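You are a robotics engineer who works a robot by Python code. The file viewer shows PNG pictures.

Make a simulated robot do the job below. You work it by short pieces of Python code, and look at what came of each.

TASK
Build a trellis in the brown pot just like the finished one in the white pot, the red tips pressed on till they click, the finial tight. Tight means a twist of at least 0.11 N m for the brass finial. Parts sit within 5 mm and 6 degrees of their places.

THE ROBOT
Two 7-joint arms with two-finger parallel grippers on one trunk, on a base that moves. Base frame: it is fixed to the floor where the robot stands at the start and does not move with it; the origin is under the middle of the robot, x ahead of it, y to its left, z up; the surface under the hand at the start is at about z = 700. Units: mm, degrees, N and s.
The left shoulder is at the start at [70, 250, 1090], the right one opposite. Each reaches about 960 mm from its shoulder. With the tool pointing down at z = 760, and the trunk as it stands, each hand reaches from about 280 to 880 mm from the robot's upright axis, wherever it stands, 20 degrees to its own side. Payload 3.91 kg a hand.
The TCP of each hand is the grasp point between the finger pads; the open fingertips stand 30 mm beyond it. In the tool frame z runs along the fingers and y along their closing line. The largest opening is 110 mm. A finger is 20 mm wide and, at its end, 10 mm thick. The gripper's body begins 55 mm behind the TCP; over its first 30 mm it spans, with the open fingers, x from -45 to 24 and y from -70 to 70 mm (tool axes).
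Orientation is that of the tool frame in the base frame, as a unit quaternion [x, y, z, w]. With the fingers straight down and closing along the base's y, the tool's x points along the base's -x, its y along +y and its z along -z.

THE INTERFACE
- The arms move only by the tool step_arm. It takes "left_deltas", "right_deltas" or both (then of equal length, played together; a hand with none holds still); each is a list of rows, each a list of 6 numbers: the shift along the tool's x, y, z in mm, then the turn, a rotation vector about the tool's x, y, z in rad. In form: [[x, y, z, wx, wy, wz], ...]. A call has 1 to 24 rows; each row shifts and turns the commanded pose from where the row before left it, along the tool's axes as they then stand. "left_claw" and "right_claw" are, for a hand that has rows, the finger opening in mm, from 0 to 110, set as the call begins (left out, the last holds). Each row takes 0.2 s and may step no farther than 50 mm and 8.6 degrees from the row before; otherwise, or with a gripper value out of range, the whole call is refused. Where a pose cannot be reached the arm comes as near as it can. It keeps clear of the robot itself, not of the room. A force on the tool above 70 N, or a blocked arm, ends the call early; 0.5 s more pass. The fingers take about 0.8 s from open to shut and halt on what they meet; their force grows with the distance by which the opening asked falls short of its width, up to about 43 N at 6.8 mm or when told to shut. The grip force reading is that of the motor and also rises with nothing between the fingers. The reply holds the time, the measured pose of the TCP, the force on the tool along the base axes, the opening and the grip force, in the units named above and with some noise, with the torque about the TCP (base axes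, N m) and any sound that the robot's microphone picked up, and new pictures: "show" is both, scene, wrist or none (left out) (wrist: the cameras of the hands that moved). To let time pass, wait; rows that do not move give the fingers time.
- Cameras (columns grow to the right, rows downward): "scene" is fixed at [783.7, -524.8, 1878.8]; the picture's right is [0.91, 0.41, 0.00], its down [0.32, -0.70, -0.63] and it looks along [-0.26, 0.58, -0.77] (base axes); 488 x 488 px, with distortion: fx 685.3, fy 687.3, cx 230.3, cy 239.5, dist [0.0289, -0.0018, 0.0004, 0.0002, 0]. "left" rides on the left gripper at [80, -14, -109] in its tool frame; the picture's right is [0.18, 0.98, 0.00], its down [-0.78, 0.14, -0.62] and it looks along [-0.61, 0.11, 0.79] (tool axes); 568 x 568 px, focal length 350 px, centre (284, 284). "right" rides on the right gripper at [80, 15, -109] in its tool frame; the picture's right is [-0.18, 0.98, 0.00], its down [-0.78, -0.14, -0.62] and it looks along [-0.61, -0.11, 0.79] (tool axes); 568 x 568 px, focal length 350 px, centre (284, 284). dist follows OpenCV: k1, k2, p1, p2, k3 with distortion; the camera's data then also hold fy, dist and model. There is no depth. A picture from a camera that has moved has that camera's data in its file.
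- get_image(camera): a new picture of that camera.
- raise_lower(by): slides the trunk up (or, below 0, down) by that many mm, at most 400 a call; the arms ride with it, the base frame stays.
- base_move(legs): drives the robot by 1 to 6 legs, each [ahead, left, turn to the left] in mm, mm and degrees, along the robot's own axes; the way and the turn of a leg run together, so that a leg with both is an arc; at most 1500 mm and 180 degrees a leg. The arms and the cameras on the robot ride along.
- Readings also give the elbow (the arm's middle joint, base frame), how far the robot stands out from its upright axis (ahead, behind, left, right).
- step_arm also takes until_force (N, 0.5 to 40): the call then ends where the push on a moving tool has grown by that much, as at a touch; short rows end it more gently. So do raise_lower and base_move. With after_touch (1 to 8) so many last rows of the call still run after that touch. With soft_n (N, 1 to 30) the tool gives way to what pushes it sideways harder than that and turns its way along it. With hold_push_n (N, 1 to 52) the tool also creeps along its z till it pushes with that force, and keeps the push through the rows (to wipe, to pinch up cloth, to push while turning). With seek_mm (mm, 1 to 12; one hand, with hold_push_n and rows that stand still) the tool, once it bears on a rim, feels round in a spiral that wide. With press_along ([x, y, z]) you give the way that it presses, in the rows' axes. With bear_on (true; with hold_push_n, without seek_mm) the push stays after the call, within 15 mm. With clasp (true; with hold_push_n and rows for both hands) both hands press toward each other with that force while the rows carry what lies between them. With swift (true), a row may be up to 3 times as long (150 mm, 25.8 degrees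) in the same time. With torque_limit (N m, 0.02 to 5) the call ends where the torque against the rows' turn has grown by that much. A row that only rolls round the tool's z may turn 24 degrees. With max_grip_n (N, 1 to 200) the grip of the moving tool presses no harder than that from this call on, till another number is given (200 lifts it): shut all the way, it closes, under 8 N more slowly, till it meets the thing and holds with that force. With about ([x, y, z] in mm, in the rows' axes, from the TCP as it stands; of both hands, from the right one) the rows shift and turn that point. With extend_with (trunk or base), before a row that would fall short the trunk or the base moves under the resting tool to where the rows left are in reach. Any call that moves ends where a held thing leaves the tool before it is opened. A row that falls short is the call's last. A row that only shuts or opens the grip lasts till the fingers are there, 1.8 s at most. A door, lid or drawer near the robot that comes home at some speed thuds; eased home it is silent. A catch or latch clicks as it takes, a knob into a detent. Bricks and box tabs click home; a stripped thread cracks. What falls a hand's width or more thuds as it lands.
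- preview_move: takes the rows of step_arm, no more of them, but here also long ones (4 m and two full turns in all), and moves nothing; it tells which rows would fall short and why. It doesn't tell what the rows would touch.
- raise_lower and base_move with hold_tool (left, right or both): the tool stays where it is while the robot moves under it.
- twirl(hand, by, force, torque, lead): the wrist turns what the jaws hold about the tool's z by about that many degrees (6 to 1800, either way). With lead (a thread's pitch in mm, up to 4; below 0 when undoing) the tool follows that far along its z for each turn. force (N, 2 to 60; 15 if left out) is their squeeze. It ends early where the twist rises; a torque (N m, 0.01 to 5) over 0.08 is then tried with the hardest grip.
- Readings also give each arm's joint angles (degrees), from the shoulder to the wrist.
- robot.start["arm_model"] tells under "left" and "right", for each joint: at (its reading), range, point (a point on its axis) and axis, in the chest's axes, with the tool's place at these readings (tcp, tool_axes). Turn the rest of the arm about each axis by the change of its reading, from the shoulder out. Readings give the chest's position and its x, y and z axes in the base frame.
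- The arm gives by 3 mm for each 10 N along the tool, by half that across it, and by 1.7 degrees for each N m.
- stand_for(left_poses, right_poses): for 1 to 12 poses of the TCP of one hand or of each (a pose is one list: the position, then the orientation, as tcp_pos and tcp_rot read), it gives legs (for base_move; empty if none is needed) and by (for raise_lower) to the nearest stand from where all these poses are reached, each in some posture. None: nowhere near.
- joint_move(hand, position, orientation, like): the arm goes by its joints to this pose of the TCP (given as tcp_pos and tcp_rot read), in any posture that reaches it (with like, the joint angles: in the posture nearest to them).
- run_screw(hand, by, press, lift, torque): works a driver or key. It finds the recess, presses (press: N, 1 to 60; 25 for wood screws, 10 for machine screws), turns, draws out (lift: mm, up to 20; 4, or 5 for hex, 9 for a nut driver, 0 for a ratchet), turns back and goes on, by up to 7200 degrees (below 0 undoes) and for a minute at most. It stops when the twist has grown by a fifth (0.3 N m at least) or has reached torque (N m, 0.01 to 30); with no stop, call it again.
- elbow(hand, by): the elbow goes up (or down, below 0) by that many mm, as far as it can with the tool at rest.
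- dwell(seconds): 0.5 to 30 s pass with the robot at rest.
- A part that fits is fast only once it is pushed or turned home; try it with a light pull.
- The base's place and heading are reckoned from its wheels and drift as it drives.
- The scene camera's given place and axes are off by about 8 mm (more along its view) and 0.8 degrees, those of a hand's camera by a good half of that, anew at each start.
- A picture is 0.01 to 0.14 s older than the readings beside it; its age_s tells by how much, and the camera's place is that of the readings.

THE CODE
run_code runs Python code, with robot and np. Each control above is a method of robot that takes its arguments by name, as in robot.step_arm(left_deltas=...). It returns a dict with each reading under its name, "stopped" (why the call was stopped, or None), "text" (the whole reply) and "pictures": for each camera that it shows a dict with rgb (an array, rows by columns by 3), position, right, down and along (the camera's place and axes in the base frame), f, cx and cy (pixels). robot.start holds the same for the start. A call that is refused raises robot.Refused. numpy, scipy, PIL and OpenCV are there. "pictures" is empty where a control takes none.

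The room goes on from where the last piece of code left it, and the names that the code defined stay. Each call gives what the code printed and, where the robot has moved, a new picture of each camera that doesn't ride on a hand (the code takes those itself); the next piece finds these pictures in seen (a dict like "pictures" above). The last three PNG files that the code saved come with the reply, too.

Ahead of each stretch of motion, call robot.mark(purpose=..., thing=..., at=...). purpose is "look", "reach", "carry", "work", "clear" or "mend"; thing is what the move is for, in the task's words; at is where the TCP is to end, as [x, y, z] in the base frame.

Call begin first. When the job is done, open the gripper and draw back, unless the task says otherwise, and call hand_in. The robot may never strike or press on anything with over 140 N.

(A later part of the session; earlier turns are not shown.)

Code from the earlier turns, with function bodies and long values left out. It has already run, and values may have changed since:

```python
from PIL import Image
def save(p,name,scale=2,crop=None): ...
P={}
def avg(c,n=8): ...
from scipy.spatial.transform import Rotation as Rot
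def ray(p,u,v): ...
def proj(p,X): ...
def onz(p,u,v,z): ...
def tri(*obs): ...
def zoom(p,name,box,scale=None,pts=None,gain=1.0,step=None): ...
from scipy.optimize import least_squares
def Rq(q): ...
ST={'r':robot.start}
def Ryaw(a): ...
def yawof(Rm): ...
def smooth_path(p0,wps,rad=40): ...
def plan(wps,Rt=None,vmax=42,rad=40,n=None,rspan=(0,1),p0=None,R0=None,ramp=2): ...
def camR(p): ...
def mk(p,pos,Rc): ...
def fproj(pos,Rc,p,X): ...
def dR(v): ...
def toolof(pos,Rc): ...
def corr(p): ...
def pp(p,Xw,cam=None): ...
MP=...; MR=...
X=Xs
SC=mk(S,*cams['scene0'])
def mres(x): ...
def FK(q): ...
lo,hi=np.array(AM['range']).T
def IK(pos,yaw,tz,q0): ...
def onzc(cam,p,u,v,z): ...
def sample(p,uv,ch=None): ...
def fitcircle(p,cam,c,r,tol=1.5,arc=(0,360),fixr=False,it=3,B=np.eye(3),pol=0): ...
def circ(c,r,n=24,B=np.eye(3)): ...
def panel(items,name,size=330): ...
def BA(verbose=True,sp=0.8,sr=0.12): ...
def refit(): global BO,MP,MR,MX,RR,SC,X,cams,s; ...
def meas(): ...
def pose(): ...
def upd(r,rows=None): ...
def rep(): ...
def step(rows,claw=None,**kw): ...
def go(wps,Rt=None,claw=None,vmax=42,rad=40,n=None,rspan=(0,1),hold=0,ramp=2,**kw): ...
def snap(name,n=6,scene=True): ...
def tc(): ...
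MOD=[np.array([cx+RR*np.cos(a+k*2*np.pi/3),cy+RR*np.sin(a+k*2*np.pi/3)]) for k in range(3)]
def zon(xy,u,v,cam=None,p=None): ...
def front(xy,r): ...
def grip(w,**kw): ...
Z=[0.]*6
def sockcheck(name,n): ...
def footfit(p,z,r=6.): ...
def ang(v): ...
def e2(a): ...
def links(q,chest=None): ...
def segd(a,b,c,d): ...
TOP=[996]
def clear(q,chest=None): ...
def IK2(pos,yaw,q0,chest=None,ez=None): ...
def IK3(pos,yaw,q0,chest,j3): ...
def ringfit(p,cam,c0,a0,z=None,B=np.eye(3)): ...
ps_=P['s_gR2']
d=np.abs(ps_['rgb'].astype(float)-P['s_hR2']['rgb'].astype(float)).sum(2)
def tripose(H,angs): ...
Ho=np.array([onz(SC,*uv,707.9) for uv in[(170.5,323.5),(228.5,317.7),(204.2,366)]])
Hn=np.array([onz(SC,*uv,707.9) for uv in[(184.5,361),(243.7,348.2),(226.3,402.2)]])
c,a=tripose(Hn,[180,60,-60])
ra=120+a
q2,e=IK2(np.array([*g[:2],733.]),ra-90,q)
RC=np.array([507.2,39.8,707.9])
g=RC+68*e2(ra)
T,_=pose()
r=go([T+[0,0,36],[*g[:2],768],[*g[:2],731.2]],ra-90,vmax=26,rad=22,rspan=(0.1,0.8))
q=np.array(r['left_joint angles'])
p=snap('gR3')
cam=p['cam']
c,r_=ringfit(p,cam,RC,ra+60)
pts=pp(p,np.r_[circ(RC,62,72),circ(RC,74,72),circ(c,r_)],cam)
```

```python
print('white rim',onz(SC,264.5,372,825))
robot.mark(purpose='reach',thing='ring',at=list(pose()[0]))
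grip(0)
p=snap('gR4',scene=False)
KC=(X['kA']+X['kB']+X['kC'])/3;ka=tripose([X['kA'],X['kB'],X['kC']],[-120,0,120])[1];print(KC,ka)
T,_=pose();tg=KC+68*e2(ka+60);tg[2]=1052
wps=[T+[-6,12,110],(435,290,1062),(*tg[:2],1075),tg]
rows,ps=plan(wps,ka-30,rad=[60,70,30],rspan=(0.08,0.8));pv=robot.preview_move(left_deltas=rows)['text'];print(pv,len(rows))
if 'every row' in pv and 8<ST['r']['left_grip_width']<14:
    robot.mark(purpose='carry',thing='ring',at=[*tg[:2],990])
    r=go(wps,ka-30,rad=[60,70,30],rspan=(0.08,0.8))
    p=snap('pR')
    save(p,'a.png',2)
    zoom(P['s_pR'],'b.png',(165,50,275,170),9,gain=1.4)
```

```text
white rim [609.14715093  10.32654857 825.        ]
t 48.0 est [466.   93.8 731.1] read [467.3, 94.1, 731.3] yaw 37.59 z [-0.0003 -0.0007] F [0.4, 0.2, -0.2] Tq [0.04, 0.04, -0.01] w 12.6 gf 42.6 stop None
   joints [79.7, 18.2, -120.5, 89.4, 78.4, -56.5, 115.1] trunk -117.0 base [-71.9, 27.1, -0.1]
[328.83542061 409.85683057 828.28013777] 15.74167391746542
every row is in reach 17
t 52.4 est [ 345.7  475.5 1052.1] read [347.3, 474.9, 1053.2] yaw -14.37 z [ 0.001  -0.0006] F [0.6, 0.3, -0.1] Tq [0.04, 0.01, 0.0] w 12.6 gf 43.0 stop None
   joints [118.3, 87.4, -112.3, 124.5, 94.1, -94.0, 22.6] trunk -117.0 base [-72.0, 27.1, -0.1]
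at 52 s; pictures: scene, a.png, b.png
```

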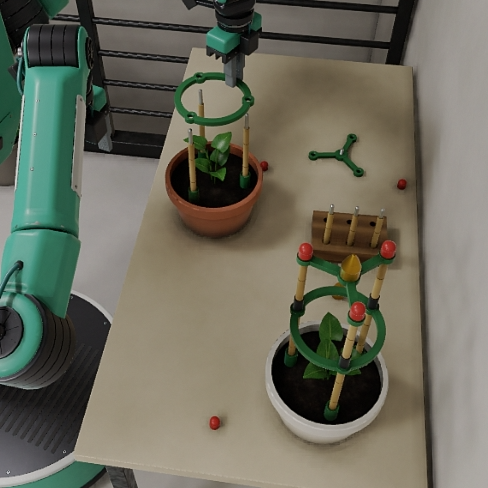

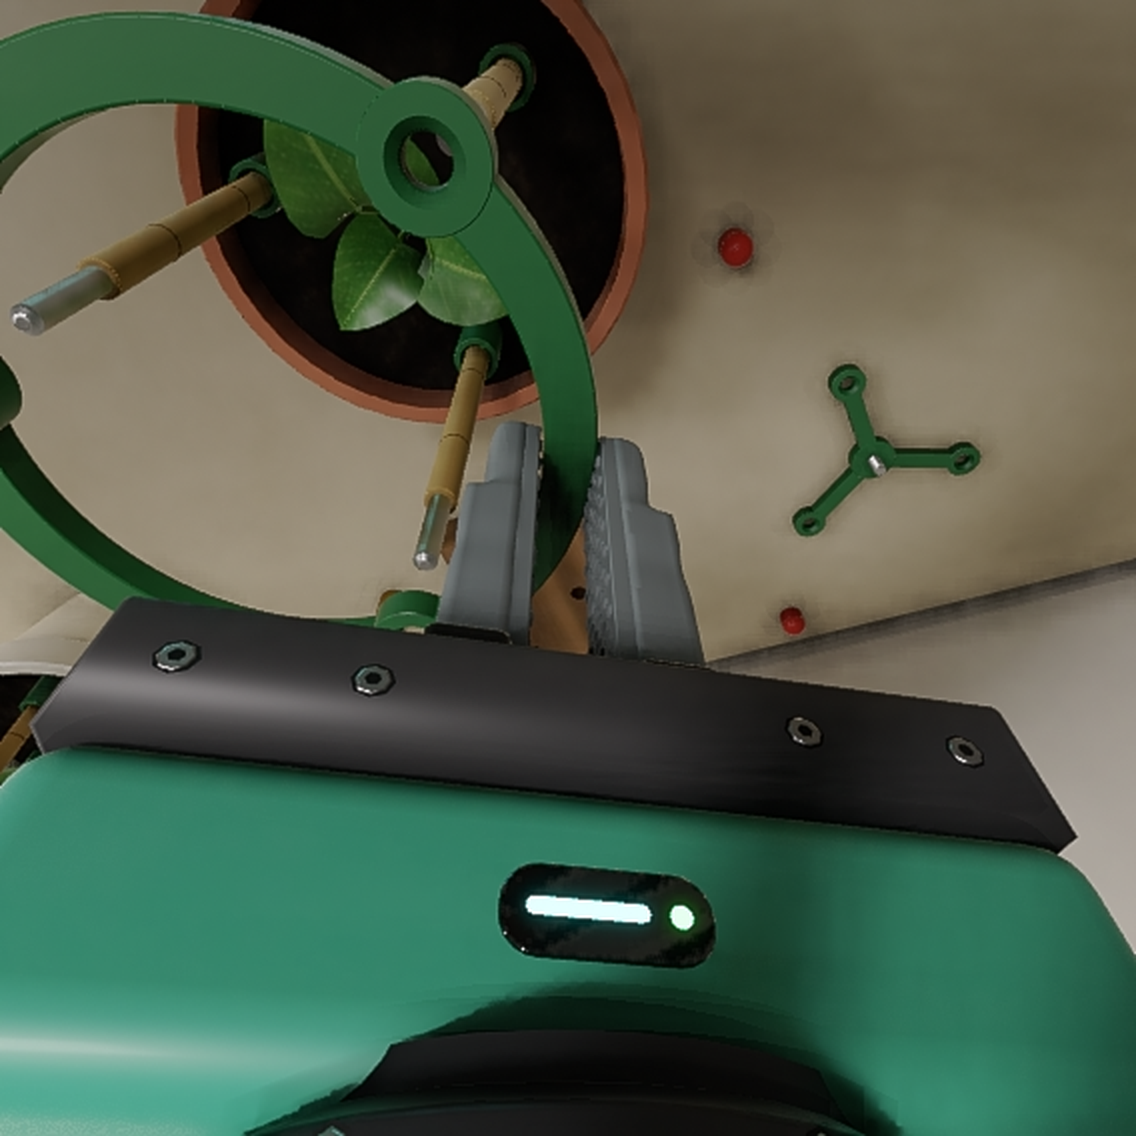

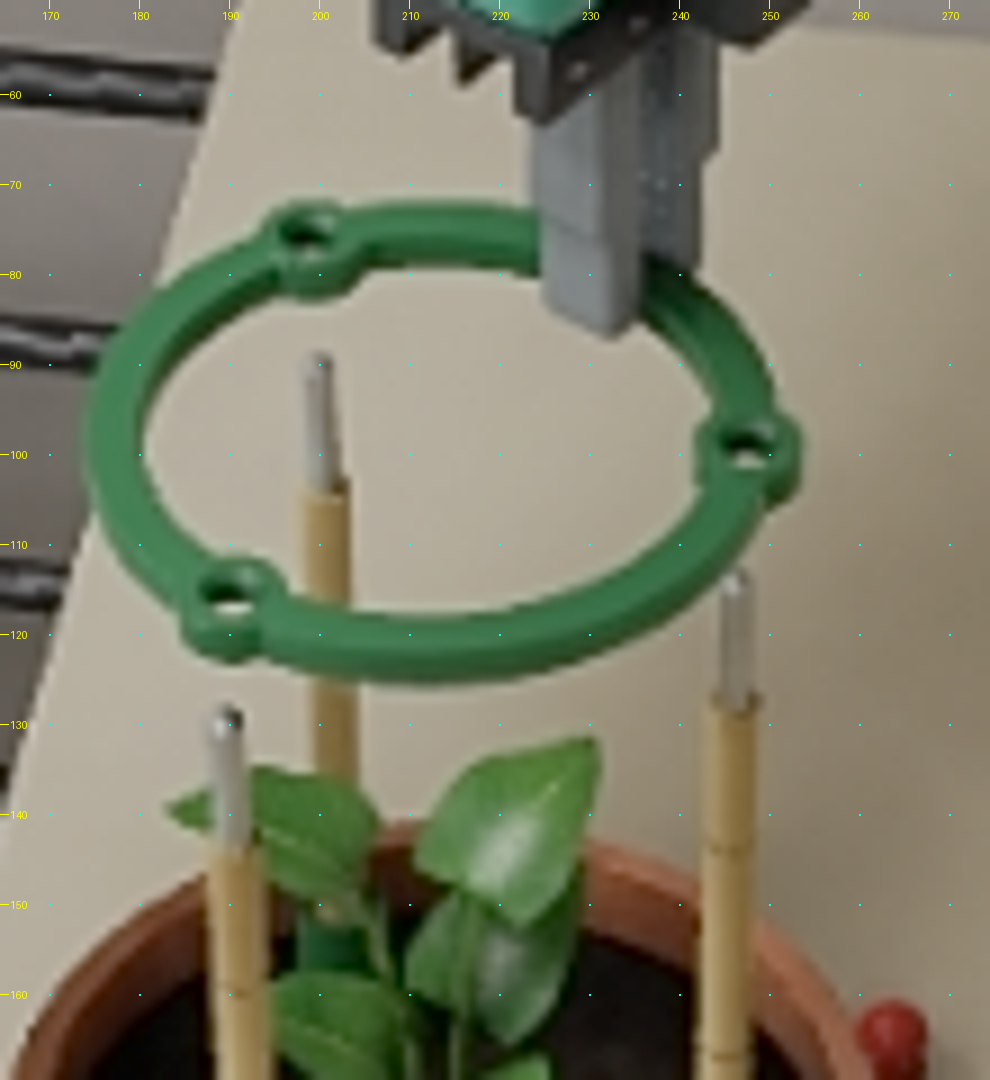

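```python
p=P['pR']
def edgefit(p,model,x0,sig,tol=3.,it=4,extra=None,verbose=True):
    # model(x)-> (points Nx3 in tool frame, outward dirs Nx3)
    x=np.array(x0,float)
    for i in range(it):
        Pt,D=model(x);uv=fproj(MP,MR,p,Pt);t=fproj(MP,MR,p,Pt+0.1*np.cross([0,0,1],D))-uv;t/=np.linalg.norm(t,axis=1)[:,None];nn=np.c_[t[:,1],-t[:,0]]
        ds=np.arange(-tol-1,tol+1.01,0.125)
        v=np.sqrt(sample(p,(uv[:,None]+nn[:,None]*ds[None,:,None]).reshape(-1,2))).reshape(len(uv),-1,3)
        gr=np.linalg.norm(v[:,16:]-v[:,:-16],axis=2)+1e-9;dd=ds[8:-8];gm=gr.max(1,keepdims=True);w=np.maximum(0,gr-.8*gm);e=(w*dd).sum(1)/w.sum(1)
        E=uv+nn*e[:,None];ok=(uv[:,0]>4)&(uv[:,0]<563)&(uv[:,1]>4)&(uv[:,1]<290+uv[:,0]*.125-5)&(gm[:,0]>0.5)
        def f(x):
            r=((fproj(MP,MR,p,model(x)[0])-E)*nn).sum(1)[ok]/0.7
            return np.r_[r,(x-x0)/sig,extra(x) if extra else []]
        s_=least_squares(f,x,loss='cauchy',f_scale=1.0);x=s_.x;tol=max(1.5,tol*.65)
    if verbose: print('fit',x.round(2),'n',ok.sum(),'med px',np.median(np.abs(s_.fun[:ok.sum()]))*.7)
    return x,fproj(MP,MR,p,model(x)[0])[ok]
def arcs(lst):
    Pt=[];D=[]
    for c,r_,a0,a1,n,dz in lst:
        a=np.radians(np.linspace(a0,a1,n));d=np.c_[np.cos(a),np.sin(a),0*a];Pt.append(np.array([*c,dz])+r_*d);D.append(d)
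    return np.vstack(Pt),np.vstack(D)
h30=68*e2(30)[:2]
RP,RDn=arcs([((0,0),62,45,72,8,.2),((0,0),74,45,72,8,.2),((0,0),62,-70,15,24,.2),((0,0),74,-60,15,20,.2),((0,0),62,-135,-105,8,.2),((0,0),74,-160,-105,14,.2),(h30,12,-180,180,30,0),(h30,7.2,-180,180,24,0)])
def placed(Pt,D):
    def m(x):
        Q=dR([x[3],x[4],0])@dR([0,0,x[5]]);return x[:3]+Pt@Q.T,D@Q.T
    return m
for nm in('gR4','pR'):
    x,uv=edgefit(P[nm],placed(RP,RDn),np.array([0,-68,23.2,0,0,0.]),np.array([3,2,2,2,2,3]),tol=9,it=7)
xr=x;H=placed(np.array([68*e2(a) for a in(-90,150,30)]),np.zeros((3,3)))(x)[0];print('holes A,B,C tool',H.round(2))
Hw=p['eT']+H@p['eR'].T;print(Hw.round(1),'scene pred',proj(SC,Hw).round(1))
PIN=np.array([[*X[k][:2],992.] for k in('kA','kB','kC')]);print('pins pred',proj(SC,PIN).round(1),pp(p,PIN,p['cam']).round(1))
zoom(p,'a.png',(0,0,330,330),3,pts=np.r_[uv,pp(p,np.r_[PIN,[X['kA'],X['kB'],X['kC']]],p['cam'])],gain=1.3)
panel([(p,(25,150),25,pp(p,PIN,p['cam'])),(p,(215,270),25,pp(p,PIN,p['cam'])),(p,(215,75),25,pp(p,PIN,p['cam']))]+[(P['s_pR'],u+[0,-7],14,proj(SC,np.r_[PIN,Hw])) for u in proj(SC,PIN)],'b.png',400)
```

```text
fit [-8.600e-01 -6.735e+01  2.341e+01  5.000e-01 -2.000e-02 -1.900e+00] n 100 med px 0.26091939431059447
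fit [ -0.79 -67.13  22.8   -0.2   -0.34  -1.93] n 99 med px 0.24623772084003515
holes A,B,C tool [[  -3.07 -135.09   23.03]
 [ -58.5   -31.16   22.33]
 [  59.21  -35.13   23.05]]
[[ 315.2  343.8 1029.2]
 [ 394.7  430.8 1029.9]
 [ 279.7  456.1 1029. ]] scene pred [[189.8 115.4]
 [247.   98.4]
 [198.5  75.7]]
pins pred [[189.3 129.8]
 [246.  114.4]
 [199.6  90.4]] [[ 14.9 160. ]
 [212.8 279.9]
 [228.5  68.3]]
at 52 s; pictures: a.png, t.png, b.png
```

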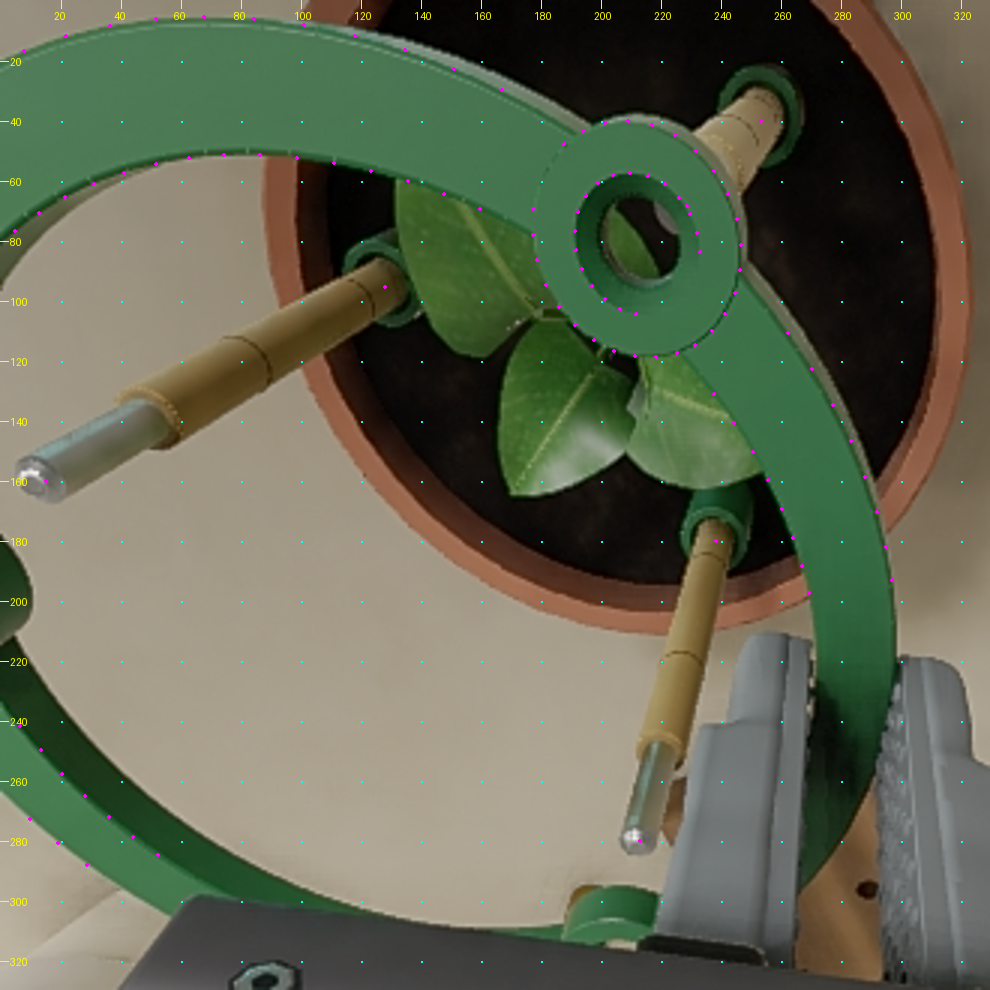

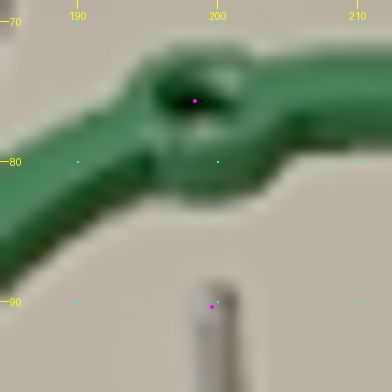

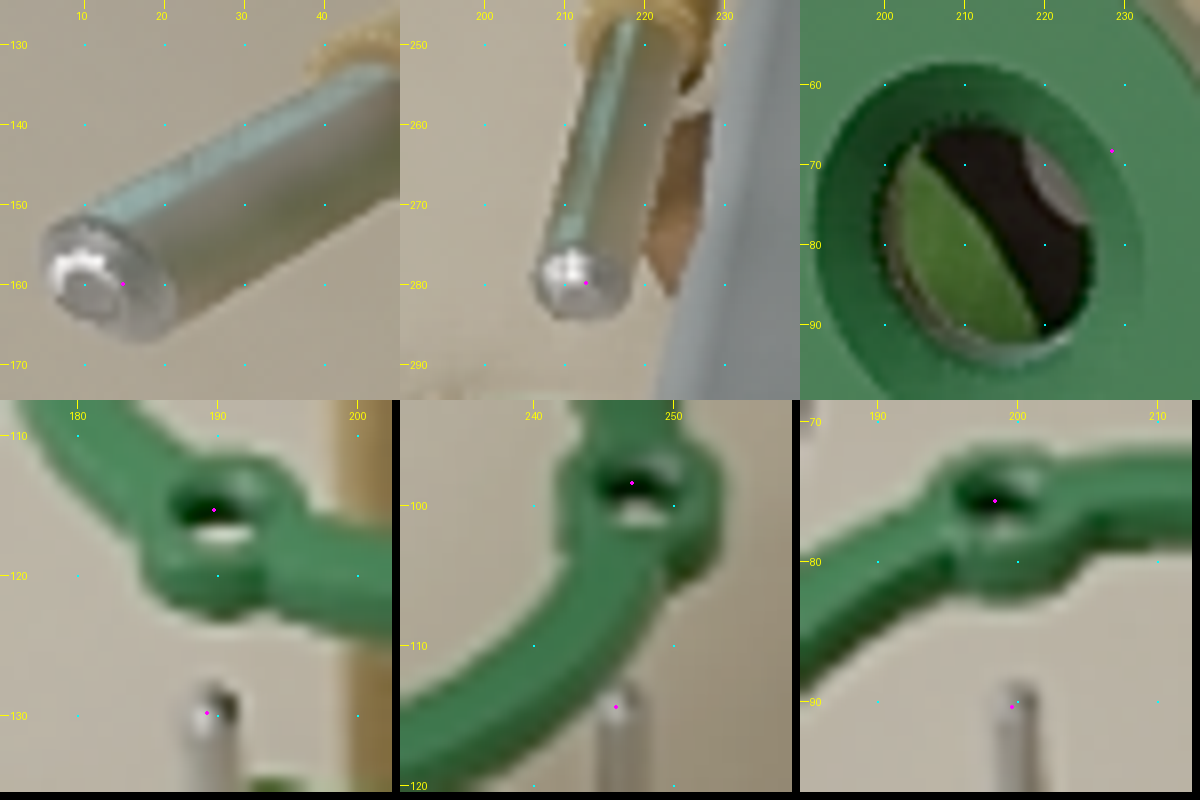

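```python
yw=ka-30+xr[5];Rt=Ryaw(yw);tg=KC-Rt@np.array([xr[0],xr[1]+0.3,0]);tg[2]=1034
rows,ps=plan([tg],yw,n=3,ramp=0)
rows+=[[0,0,5,0,0,0]]*8+[[0,0,3,0,0,0]]*3
robot.mark(purpose='carry',thing='ring onto the pins',at=[*tg[:2],990])
r=step(rows,until_force=3)
p=snap('iR')
x,uv=edgefit(p,placed(RP,RDn),xr,np.array([3,2,2,2,2,3]),tol=6,it=5)
zoom(p,'a.png',(0,0,330,330),3,pts=uv,gain=1.3)
zoom(P['s_iR'],'b.png',(165,60,275,180),9,gain=1.4)
```

```text
t 55.9 est [347.3 475.5 989.2] read [348.4, 474.5, 989.6] yaw -16.04 z [-0.0007 -0.0012] F [-0.9, -1.2, 1.7] Tq [-0.03, 0.07, -0.02] w 12.6 gf 42.7 stop stopped in row 14 (left hand): the force on the tool changed by as much as was asked; the commanded pose now lies on the row's line, as far along as the tool got
   joints [110.9, 87.2, -115.5, 124.3, 88.1, -85.5, 20.9] trunk -116.0 base [-71.9, 27.1, -0.1]
   | stopped in row 14 (left hand): the force on the tool changed by as much as was asked; the commanded pose now lies on the row's line, as far along as the tool got
fit [-7.200e-01 -6.708e+01  2.294e+01  2.700e-01  2.000e-02 -1.870e+00] n 104 med px 0.28537380090365955
at 56 s; pictures: scene, a.png, b.png
```

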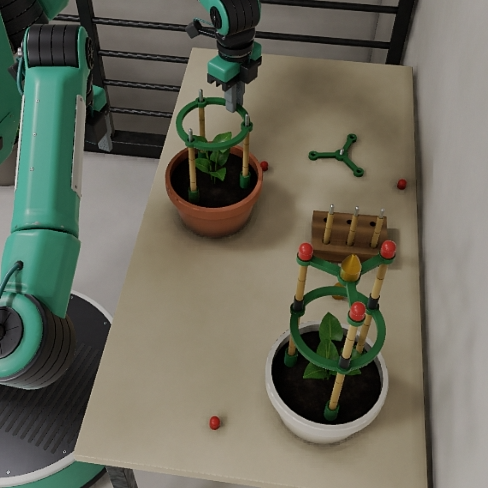

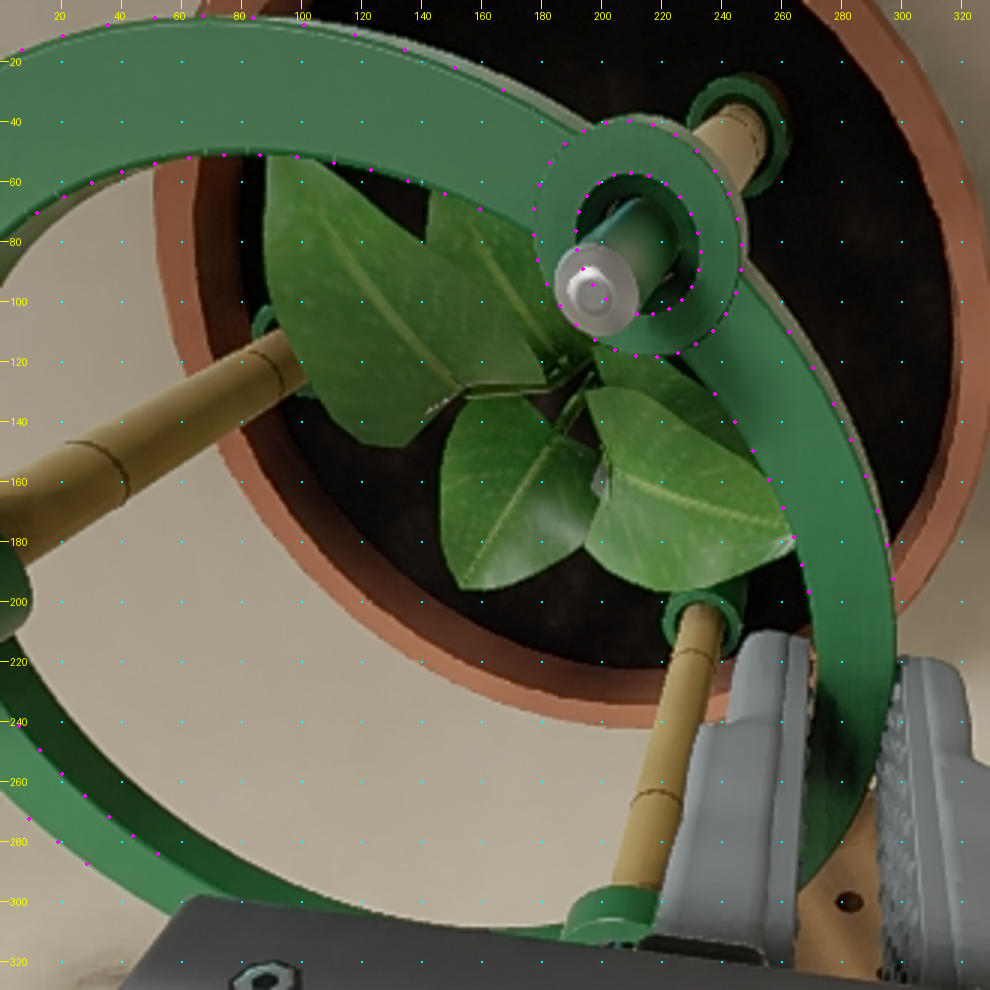

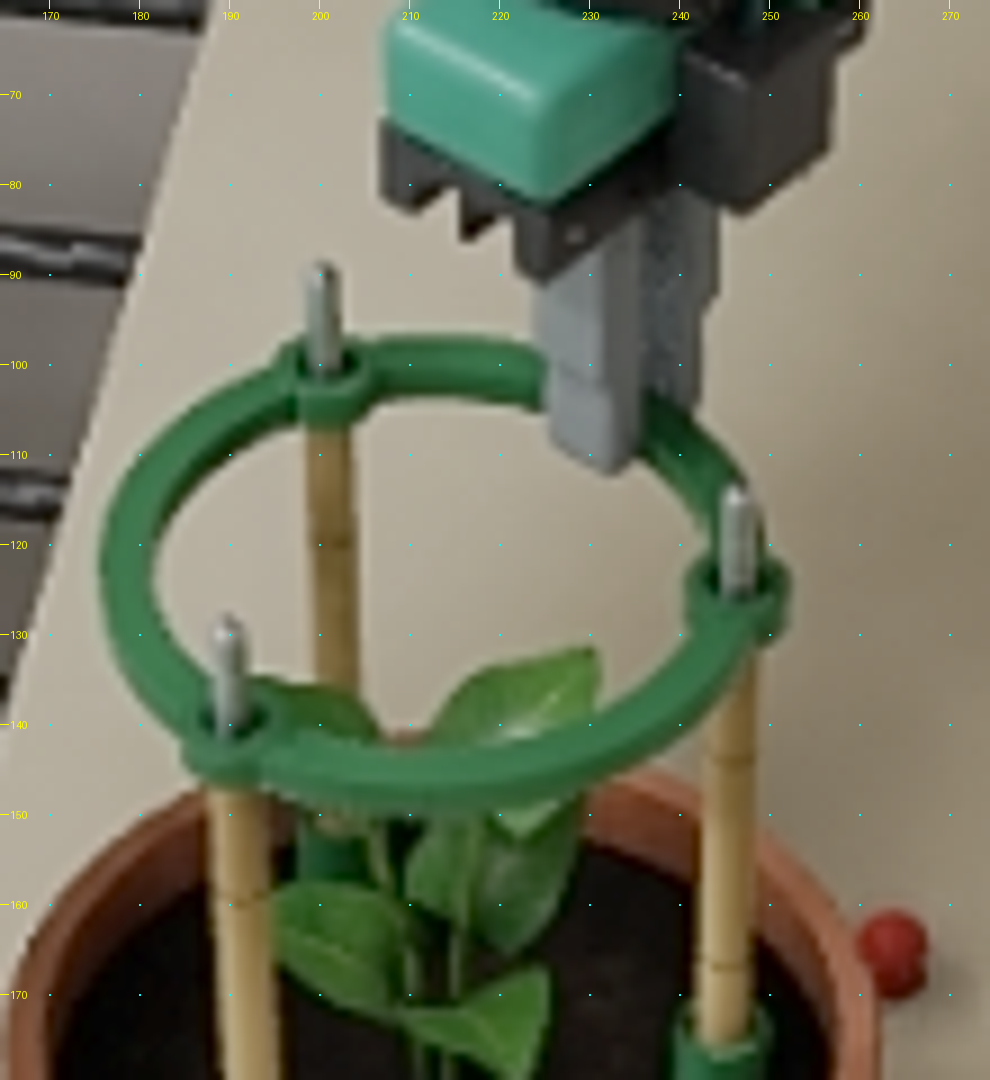

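```python
q=np.array(ST['r']['left_joint angles']);CH=np.array(ST['r']['chest position'])
TOP[0]=1118
for tz in(0,60):
  for j3 in(-100,-115,-135,-145):
    print('trunk +',tz,'j3',j3)
    for n,pos in[('S1',(598,395,825)),('S2',(646,410,825)),('S3',(693,425,825))]:
        ch=CH+[0,0,tz];q2,e=IK3(np.array(pos,float),17.5,q,ch,j3)
        print('   ',n,q2.round(),e,links(q2,ch)[0][3].round(),clear(q2,ch))
def simulate(ps,yaws,q0,chest=None):
    out=[];q_=np.array(q0,float)
    for p_,y_ in zip(ps,yaws):
        q_,e=IK2(np.array(p_),y_,q_,chest);out.append(q_)
    return out
T,_=pose();rows,ps=plan([T+[0,0,90],(693,425,1000),(693,425,825)],17.5)
qs=simulate(ps,np.linspace(-16,17.5,len(ps)),q);print(qs[-1].round())
```

```text
trunk + 0 j3 -100
    S1 [  78.   45. -100.   74.   87.  -70.   47.] 0.0 [ 287.  551. 1142.] {'kA': (174, 187), 'kB': (165, 73), 'kC': (73, 92)}
    S2 [  78.   39. -100.   60.   91.  -71.   39.] 0.0 [ 314.  519. 1138.] {'kA': (143, 172), 'kB': (122, 73), 'kC': (42, 73)}
    S3 [  78.   31. -100.   41.   96.  -72.   28.] 0.0 [ 344.  470. 1130.] {'kA': (99, 130), 'kB': (66, 41), 'kC': (30, 66)}
trunk + 0 j3 -115
    S1 [  87.   43. -115.   74.   96.  -63.   47.] 0.0 [ 301.  542. 1180.] {'kA': (172, 185), 'kB': (160, 73), 'kC': (84, 102)}
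    S2 [  85.   38. -115.   60.  102.  -64.   38.] 0.0 [ 326.  510. 1172.] {'kA': (142, 171), 'kB': (119, 70), 'kC': (62, 88)}
    S3 [  83.   30. -115.   41.  108.  -67.   27.] 0.0 [ 352.  463. 1154.] {'kA': (99, 130), 'kB': (65, 40), 'kC': (53, 81)}
trunk + 0 j3 -135
    S1 [  97.   38. -135.   74.  110.  -53.   44.] 0.0 [ 322.  516. 1231.] {'kA': (170, 183), 'kB': (160, 73), 'kC': (111, 127)}
    S2 [  94.   33. -135.   60.  118.  -56.   34.] 0.0 [ 343.  485. 1215.] {'kA': (142, 170), 'kB': (123, 75), 'kC': (95, 119)}
    S3 [  89.   26. -135.   41.  127.  -61.   23.] 0.0 [ 364.  444. 1184.] {'kA': (100, 131), 'kB': (74, 52), 'kC': (84, 108)}
trunk + 0 j3 -145
    S1 [ 101.   34. -145.   74.  119.  -48.   41.] 0.0 [ 334.  494. 1255.] {'kA': (169, 182), 'kB': (164, 78), 'kC': (128, 145)}
    S2 [  97.   29. -145.   60.  128.  -52.   31.] 0.0 [ 353.  466. 1234.] {'kA': (141, 170), 'kB': (129, 82), 'kC': (114, 137)}
    S3 [  91.   24. -145.   41.  137.  -58.   21.] 0.0 [ 371.  430. 1197.] {'kA': (99, 131), 'kB': (82, 62), 'kC': (100, 123)}
trunk + 60 j3 -100
    S1 [  73.   42. -100.   68.   86.  -65.   45.] 0.0 [ 293.  536. 1171.] {'kA': (176, 178), 'kB': (157, 67), 'kC': (83, 90)}
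    S2 [  73.   36. -100.   53.   91.  -66.   36.] 0.0 [ 320.  499. 1165.] {'kA': (142, 159), 'kB': (113, 60), 'kC': (61, 74)}
    S3 [  73.   26. -100.   31.   97.  -68.   23.] 0.0 [ 350.  438. 1153.] {'kA': (89, 107), 'kB': (57, 22), 'kC': (68, 81)}
trunk + 60 j3 -115
    S1 [  81.   40. -115.   68.   95.  -59.   45.] 0.0 [ 310.  527. 1206.] {'kA': (178, 181), 'kB': (157, 69), 'kC': (104, 110)}
    S2 [  79.   34. -115.   53.  102.  -60.   35.] 0.0 [ 333.  491. 1195.] {'kA': (146, 164), 'kB': (117, 66), 'kC': (87, 99)}
    S3 [  77.   25. -115.   31.  111.  -64.   22.] 0.0 [ 358.  432. 1171.] {'kA': (94, 113), 'kB': (65, 36), 'kC': (85, 97)}
trunk + 60 j3 -135
    S1 [  90.   35. -135.   68.  111.  -49.   43.] 0.0 [ 334.  500. 1252.] {'kA': (182, 184), 'kB': (164, 78), 'kC': (137, 143)}
    S2 [  87.   30. -135.   53.  120.  -53.   32.] 0.0 [ 352.  467. 1232.] {'kA': (152, 169), 'kB': (128, 81), 'kC': (122, 136)}
    S3 [  81.   22. -135.   31.  130.  -60.   19.] 0.0 [ 368.  418. 1192.] {'kA': (100, 119), 'kB': (79, 57), 'kC': (109, 122)}
trunk + 60 j3 -145
    S1 [  94.   31. -145.   68.  120.  -44.   39.] 0.0 [ 347.  479. 1274.] {'kA': (184, 186), 'kB': (170, 87), 'kC': (155, 162)}
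    S2 [  90.   27. -145.   53.  131.  -49.   28.] 0.0 [ 362.  450. 1249.] {'kA': (154, 172), 'kB': (136, 91), 'kC': (140, 154)}
    S3 [  83.   20. -145.   31.  141.  -58.   16.] 0.0 [ 373.  407. 1201.] {'kA': (103, 121), 'kB': (88, 68), 'kC': (121, 134)}
[  81.   30. -110.   41.  104.  -69.   27.]
at 56 s; pictures: none, as the robot has not moved
```

```python
AMS=robot.start['arm_model']
def FKh(h,q):
    A=AMS[h];Rr=np.eye(3);t=np.zeros(3);pts=[]
    for i in range(7):
        ax=np.array(A['axis'][i]);ax=ax/np.linalg.norm(ax);pt=np.array(A['point'][i]);pts.append(Rr@pt+t)
        Ri=Rot.from_rotvec(ax*np.radians(q[i]-A['at'][i])).as_matrix();t=Rr@(pt-Ri@pt)+t;Rr=Rr@Ri
    return Rr@np.array(A['tcp'])+t,Rr@np.array(A['tool_axes']).T,np.array(pts)
def IKh(h,pos,yaw,q0,ch,j3=None,hd=0):
    Q=dR([0,0,hd]);Rt=Q.T@Ryaw(yaw);tg=Q.T@(np.array(pos,float)-ch)
    def f(q):
        t,R_,_=FKh(h,q);return np.r_[t-tg,200*Rot.from_matrix(R_.T@Rt).as_rotvec(),(0.02 if j3 is None else 0.005)*(q-q0),0 if j3 is None else 0.3*(q[2]-j3)]
    s=least_squares(f,np.clip(q0,lo+1.1,hi-1.1),bounds=(lo+1,hi-1));return s.x,float(np.abs(s.fun[:6]).max().round(1))
def clr(h,q,ch,top=1130,hd=0,white=False):
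    pts=ch+FKh(h,q)[2]@dR([0,0,hd]).T;o=[]
    for xy in ([X[n][:2] for n in('kA','kB','kC')] if not white else MOD):
        a,b=np.array([*xy,830]),np.array([*xy,top]);o.append(round(min(segd(pts[1],pts[3],a,b),segd(pts[3],pts[4],a,b),segd(pts[4],pts[5],a,b))))
    return o
qR=np.array(ST['r']['right_joint angles'])
for bx,by,tz in[(-72,200,117),(-85,270,117),(-85,270,30),(-100,340,30)]:
    ch=np.array([bx+5,by+3,1089.+tz]);print('stand',bx,by,tz,'edge',round(262-.961*bx-.277*by))
    for n,pos in[('S1',(598,395,825)),('S2',(646,410,825)),('S3',(693,425,825)),('spider',(520,690,731)),('tip2',(381,579,731)),('tip3',(700,654,731)),('C',(280,457,1125)),('C',(280,457,1200)),('A',(312,344,1200)),('B',(394,428,1200))]:
        q2,e=IKh('left',pos,17.5,q,ch,-105);print('   L',n,q2.round(),e,clr('left',q2,ch))
    for n,pos in[('tip1',(544,-61,731)),('fin',(660,303,735)),('A',(312,344,1180)),('mid',(329,410,1190))]:
        q2,e=IKh('right',pos,17.5,qR,ch,-100);print('   R',n,q2.round(),e,clr('right',q2,ch),clr('right',q2,ch,1140,white=True))
```

```text
stand -72 200 117 edge 276
   L S1 [  81.   30. -105.   76.   87.  -69.   65.] 0.0 [244, 128, 131]
   L S2 [  81.   26. -105.   64.   91.  -69.   56.] 0.0 [226, 142, 112]
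   L S3 [  80.   20. -105.   48.   96.  -70.   45.] 0.0 [199, 130, 84]
   L spider [  70.   56. -105.   74.   88.  -57.   37.] 0.0 [323, 289, 232]
   L tip2 [  65.   65. -105.  106.   66.  -58.   67.] 0.0 [245, 151, 158]
   L tip3 [  68.   18. -105.    6.  110.  -66.    5.] 6.3 [190, 132, 72]
   L C [ 124.   65. -105.  140.  112.  -90.   91.] 0.0 [219, 219, 185]
   L C [ 136.   63. -105.  135.  123.  -95.   88.] 0.0 [285, 285, 259]
   L A [ 134.   42. -105.  127.  125.  -84.   97.] 0.0 [260, 283, 264]
   L B [ 127.   51. -105.  117.  117.  -93.   81.] 0.0 [285, 260, 263]
   R tip1 [  68.   39. -100.   80. -104.   65. -152.] 0.0 [467, 512, 582] [200, 265, 154]
   R fin [  67.  -22.  -99.    8.  -93.   65. -165.] 13.8 [216, 247, 333] [303, 209, 195]
   R A [ 128.   -2. -100.  100.  -53.   75. -105.] 0.0 [240, 267, 267] [517, 510, 432]
   R mid [ 128.  -11. -100.   86.  -51.   78. -108.] 0.0 [259, 259, 259] [526, 514, 440]
stand -85 270 117 edge 269
   L S1 [  81.   21. -105.   70.   88.  -70.   68.] 0.0 [252, 135, 159]
   L S2 [  81.   17. -105.   57.   92.  -70.   58.] 0.0 [256, 150, 140]
   L S3 [  79.   11. -105.   39.   97.  -71.   46.] 0.0 [222, 135, 107]
   L spider [  71.   52. -105.   77.   84.  -58.   46.] 0.0 [369, 290, 271]
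   L tip2 [  65.   57. -105.  107.   64.  -61.   76.] 0.0 [245, 151, 158]
   L tip3 [  69.   13. -105.    6.  108.  -66.   10.] 4.8 [234, 166, 116]
   L C [ 124.   51. -105.  137.  113.  -83.  100.] 0.0 [219, 219, 185]
   L C [ 135.   50. -105.  132.  125.  -87.   95.] 0.0 [285, 285, 260]
   L A [ 133.   30. -105.  121.  126.  -79.  100.] 0.0 [260, 284, 278]
   L B [ 126.   41. -105.  114.  119.  -88.   86.] 0.0 [285, 260, 279]
   R tip1 [  69.   43. -100.   76. -100.   63. -161.] 0.0 [463, 512, 532] [200, 265, 154]
   R fin [  68.  -18. -100.    7.  -90.   67. -171.] 5.6 [179, 230, 297] [312, 211, 209]
   R A [ 127.    9. -100.  108.  -55.   77. -106.] 0.0 [240, 267, 267] [516, 510, 431]
   R mid [ 127.   -1. -100.   96.  -53.   78. -108.] 0.0 [259, 259, 259] [526, 513, 439]
stand -85 270 30 edge 269
   L S1 [  89.   24. -105.   76.   93.  -75.   69.] 0.0 [256, 139, 164]
   L S2 [  88.   20. -105.   63.   96.  -76.   60.] 0.0 [265, 157, 147]
   L S3 [  87.   14. -105.   48.   99.  -77.   50.] 0.0 [239, 154, 122]
   L spider [  79.   56. -105.   85.   86.  -66.   48.] 0.0 [368, 290, 276]
   L tip2 [  75.   61. -105.  115.   71.  -68.   76.] 0.0 [245, 151, 158]
   L tip3 [  78.   25. -105.   31.  102.  -71.   23.] 0.0 [287, 241, 170]
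   L C [ 137.   50. -105.  131.  126.  -88.   94.] 0.0 [219, 219, 185]
   L C [ 145.   48. -105.  123.  135.  -94.   89.] 0.0 [285, 285, 259]
   L A [ 143.   29. -105.  113.  137.  -86.   93.] 0.0 [260, 282, 266]
   L B [ 135.   38. -105.  106.  127.  -95.   82.] 0.0 [285, 259, 266]
   R tip1 [  77.   48. -100.   84.  -97.   70. -159.] 0.0 [459, 512, 526] [200, 265, 154]
   R fin [  76.   -8. -100.   29.  -90.   75. -159.] 0.0 [243, 263, 357] [290, 203, 178]
   R A [ 137.    9. -100.  101.  -44.   82. -113.] 0.0 [240, 267, 267] [532, 521, 441]
   R mid [ 136.   -1. -100.   88.  -43.   84. -115.] 0.0 [256, 259, 259] [539, 524, 447]
stand -100 340 30 edge 264
   L S1 [  89.   14. -105.   67.   95.  -75.   70.] 0.0 [258, 142, 190]
   L S2 [  88.   10. -105.   53.   98.  -76.   60.] 0.0 [275, 158, 171]
   L S3 [  86.    3. -105.   34.  101.  -78.   48.] 0.0 [248, 145, 135]
   L spider [  80.   50. -105.   86.   85.  -67.   55.] 0.0 [404, 290, 318]
   L tip2 [  76.   51. -105.  114.   71.  -70.   85.] 0.0 [245, 151, 158]
   L tip3 [  78.   17. -105.   27.  102.  -71.   27.] 0.0 [327, 264, 209]
   L C [ 136.   37. -105.  126.  128.  -82.   98.] 0.0 [219, 219, 185]
   L C [ 144.   36. -105.  118.  136.  -88.   93.] 0.0 [285, 285, 260]
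   L A [ 141.   19. -105.  105.  138.  -83.   94.] 0.0 [260, 284, 272]
   L B [ 134.   28. -105.  100.  129.  -91.   84.] 0.0 [285, 260, 275]
   R tip1 [  77.   51. -100.   78.  -94.   69. -169.] 0.0 [423, 512, 479] [200, 265, 154]
   R fin [  77.    0. -100.   35.  -89.   74. -161.] 0.0 [232, 258, 348] [295, 205, 184]
   R A [ 135.   19. -100.  107.  -47.   85. -116.] 0.0 [240, 267, 267] [535, 523, 442]
   R mid [ 135.    9. -100.   96.  -46.   85. -117.] 0.0 [255, 259, 259] [542, 526, 448]
at 56 s; pictures: none, as the robot has not moved
```

```python
TOP[0]=996
T,_=pose()
robot.mark(purpose='clear',thing='ring',at=list(T+[0,0,70]))
grip(36)
X['S3sh']=np.array([*(X['S3'][:2]+X['hS3'][:2])/2,831.2])
tg=np.array([*X['S3sh'][:2],821.])
robot.mark(purpose='reach',thing='short cane',at=list(tg))
r=go([T+[0,0,85],tg+[0,0,150],tg],17.5,rad=[40,60],rspan=(0.12,0.8))
q=np.array(r['left_joint angles']);print(clear(q))
p=snap('g4')
def canecheck(p,hole,zsh=831.2):
    Tt,Rt=p['eT'],p['eR'];zs=Tt[2]-zsh
    c,r_,e=fitcircle(p,p['cam'],hole,8.3,tol=1.5,arc=(100,290),fixr=True,pol=1);ch=Rt.T@(c-Tt)
    c2,r2,e2_=fitcircle(p,tc(),[0,0,zs],4.0,tol=2,arc=(-85,85),fixr=True)
    print('hole in tool',ch.round(2),e,'pin foot in tool',c2.round(2),e2_)
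    zoom(p,'a.png',(180,100,380,340),4,pts=np.r_[fproj(MP,MR,p,[[0,0,z] for z in range(-30,130,10)]),pp(p,circ(c,8.3),p['cam']),fproj(MP,MR,p,circ(c2,4))],gain=1.3)
    return ch,c2
canecheck(p,X['hS3'])
zoom(P['s_g4'],'b.png',(165,60,275,180),7,gain=1.4)
```

```text
t 56.5 est [347.3 475.6 989.1] read [348.8, 476.0, 988.9] yaw -16.05 z [-0.0011 -0.0013] F [-0.1, 1.2, 0.1] Tq [-0.06, -0.02, -0.01] w 36.4 gf 0.1 stop None
   joints [110.9, 87.1, -115.6, 124.2, 88.2, -85.5, 20.9] trunk -116.0 base [-71.9, 27.1, -0.1]
t 60.6 est [693.4 424.  821.4] read [694.5, 422.1, 823.2] yaw 17.26 z [0.0025 0.0007] F [0.5, -0.6, 0.0] Tq [-0.01, 0.03, 0.02] w 36.4 gf 0.0 stop None
   joints [81.6, 31.5, -109.2, 44.4, 101.9, -68.0, 29.0] trunk -116.0 base [-71.9, 27.1, -0.1]
{'kA': (189, 201), 'kB': (164, 134), 'kC': (161, 167)}
hole in tool [ 0.88  2.34 82.6 ] 0.05776131281321631 pin foot in tool [ 1.99  2.46 -9.85] 0.12592328110951176
at 61 s; pictures: scene, a.png, b.png
```

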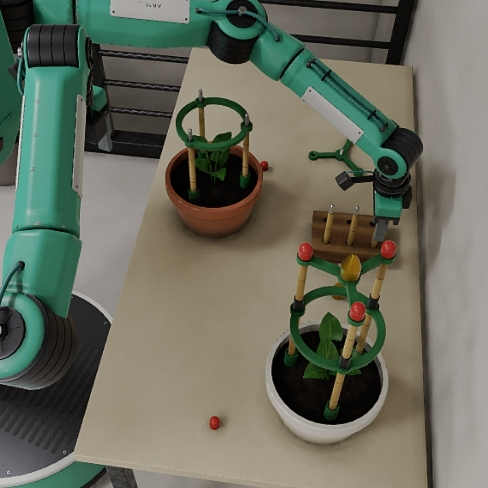

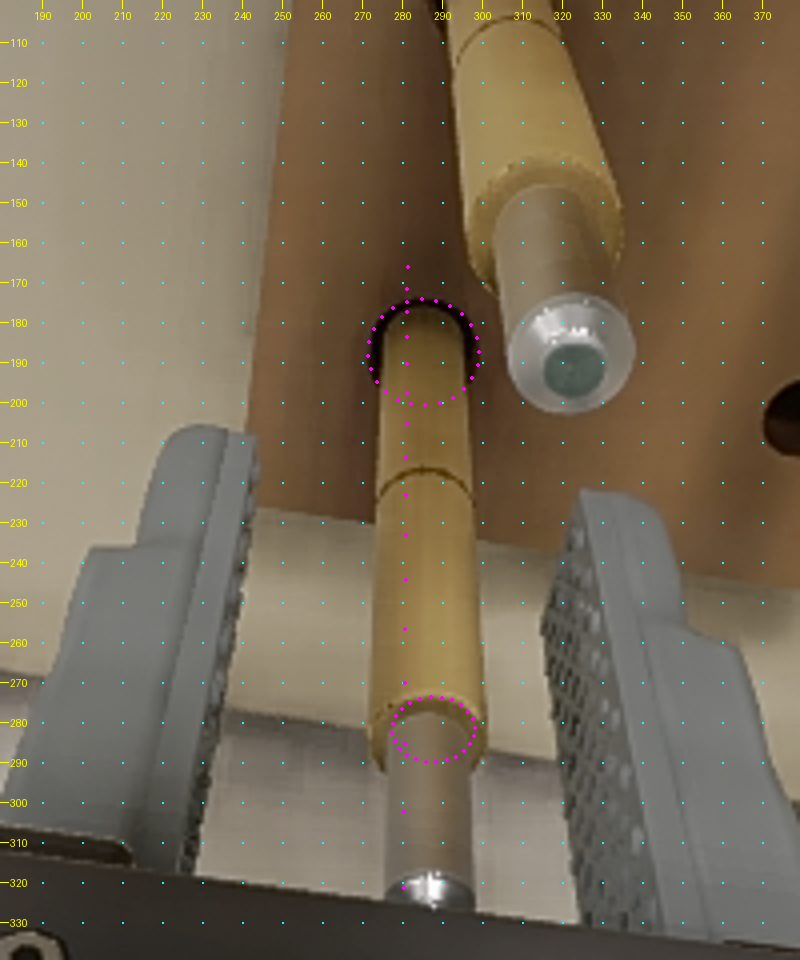

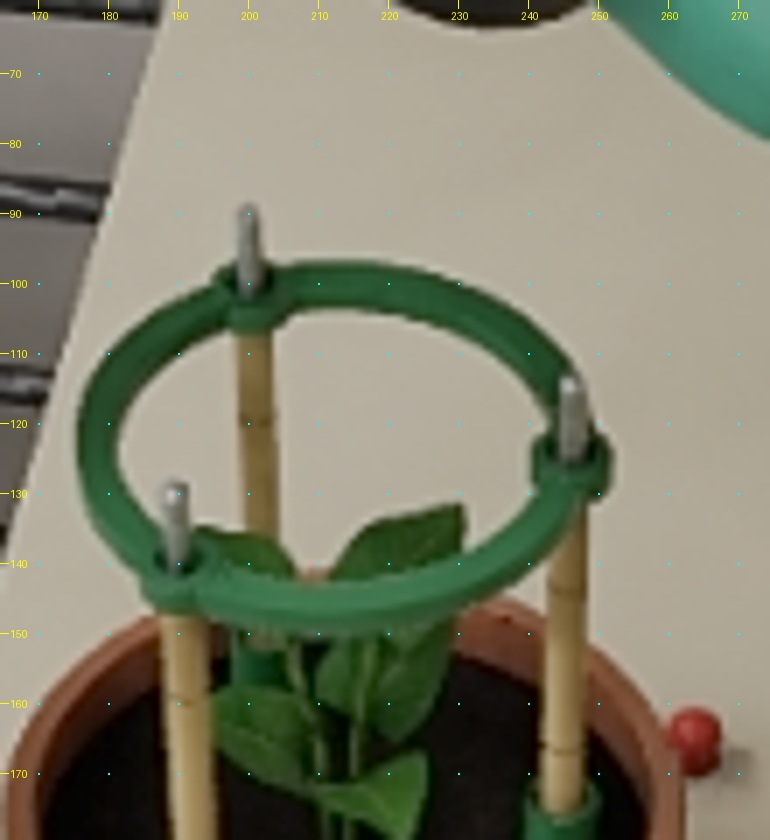

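```python
step([[0,2.2,0,0,0,0],Z,Z,Z],0)
T,_=pose();GZ=T[2]
tg=np.array([*X['kA'][:2],1128.])+[0.5,0,0]
robot.mark(purpose='carry',thing='short cane',at=[*tg[:2],1082])
r=go([T+[0,0,225],(420,365,1150),[*tg[:2],1160],tg],17.5,rad=[70,50,25])
p=snap('pSA')
zoom(p,'a.png',(200,90,360,340),4,pts=np.r_[fproj(MP,MR,p,[[0,0,z] for z in range(-30,130,10)]),pp(p,circ([*X['kA'][:2],966.3],12),p['cam'])],gain=1.6)
zoom(P['s_pSA'],'b.png',(160,70,230,160),11,gain=1.4)
```

```text
t 61.5 est [692.8 426.  821.7] read [693.2, 425.1, 822.3] yaw 17.30 z [0.0032 0.0003] F [0.1, -0.7, 1.6] Tq [-0.07, -0.02, 0.0] w 10.5 gf 42.9 stop None
   joints [81.6, 31.7, -109.0, 44.3, 102.0, -68.1, 28.8] trunk -116.0 base [-71.9, 27.1, -0.1]
t 65.5 est [ 312.7  344.  1128.3] read [313.8, 343.5, 1129.6] yaw 17.43 z [ 0.0008 -0.0002] F [-0.3, 0.4, -0.9] Tq [0.01, 0.0, -0.01] w 10.5 gf 43.2 stop None
   joints [123.9, 72.5, -105.1, 134.7, 108.9, -95.3, 79.1] trunk -116.0 base [-71.9, 27.1, -0.1]
at 66 s; pictures: scene, a.png, b.png
```

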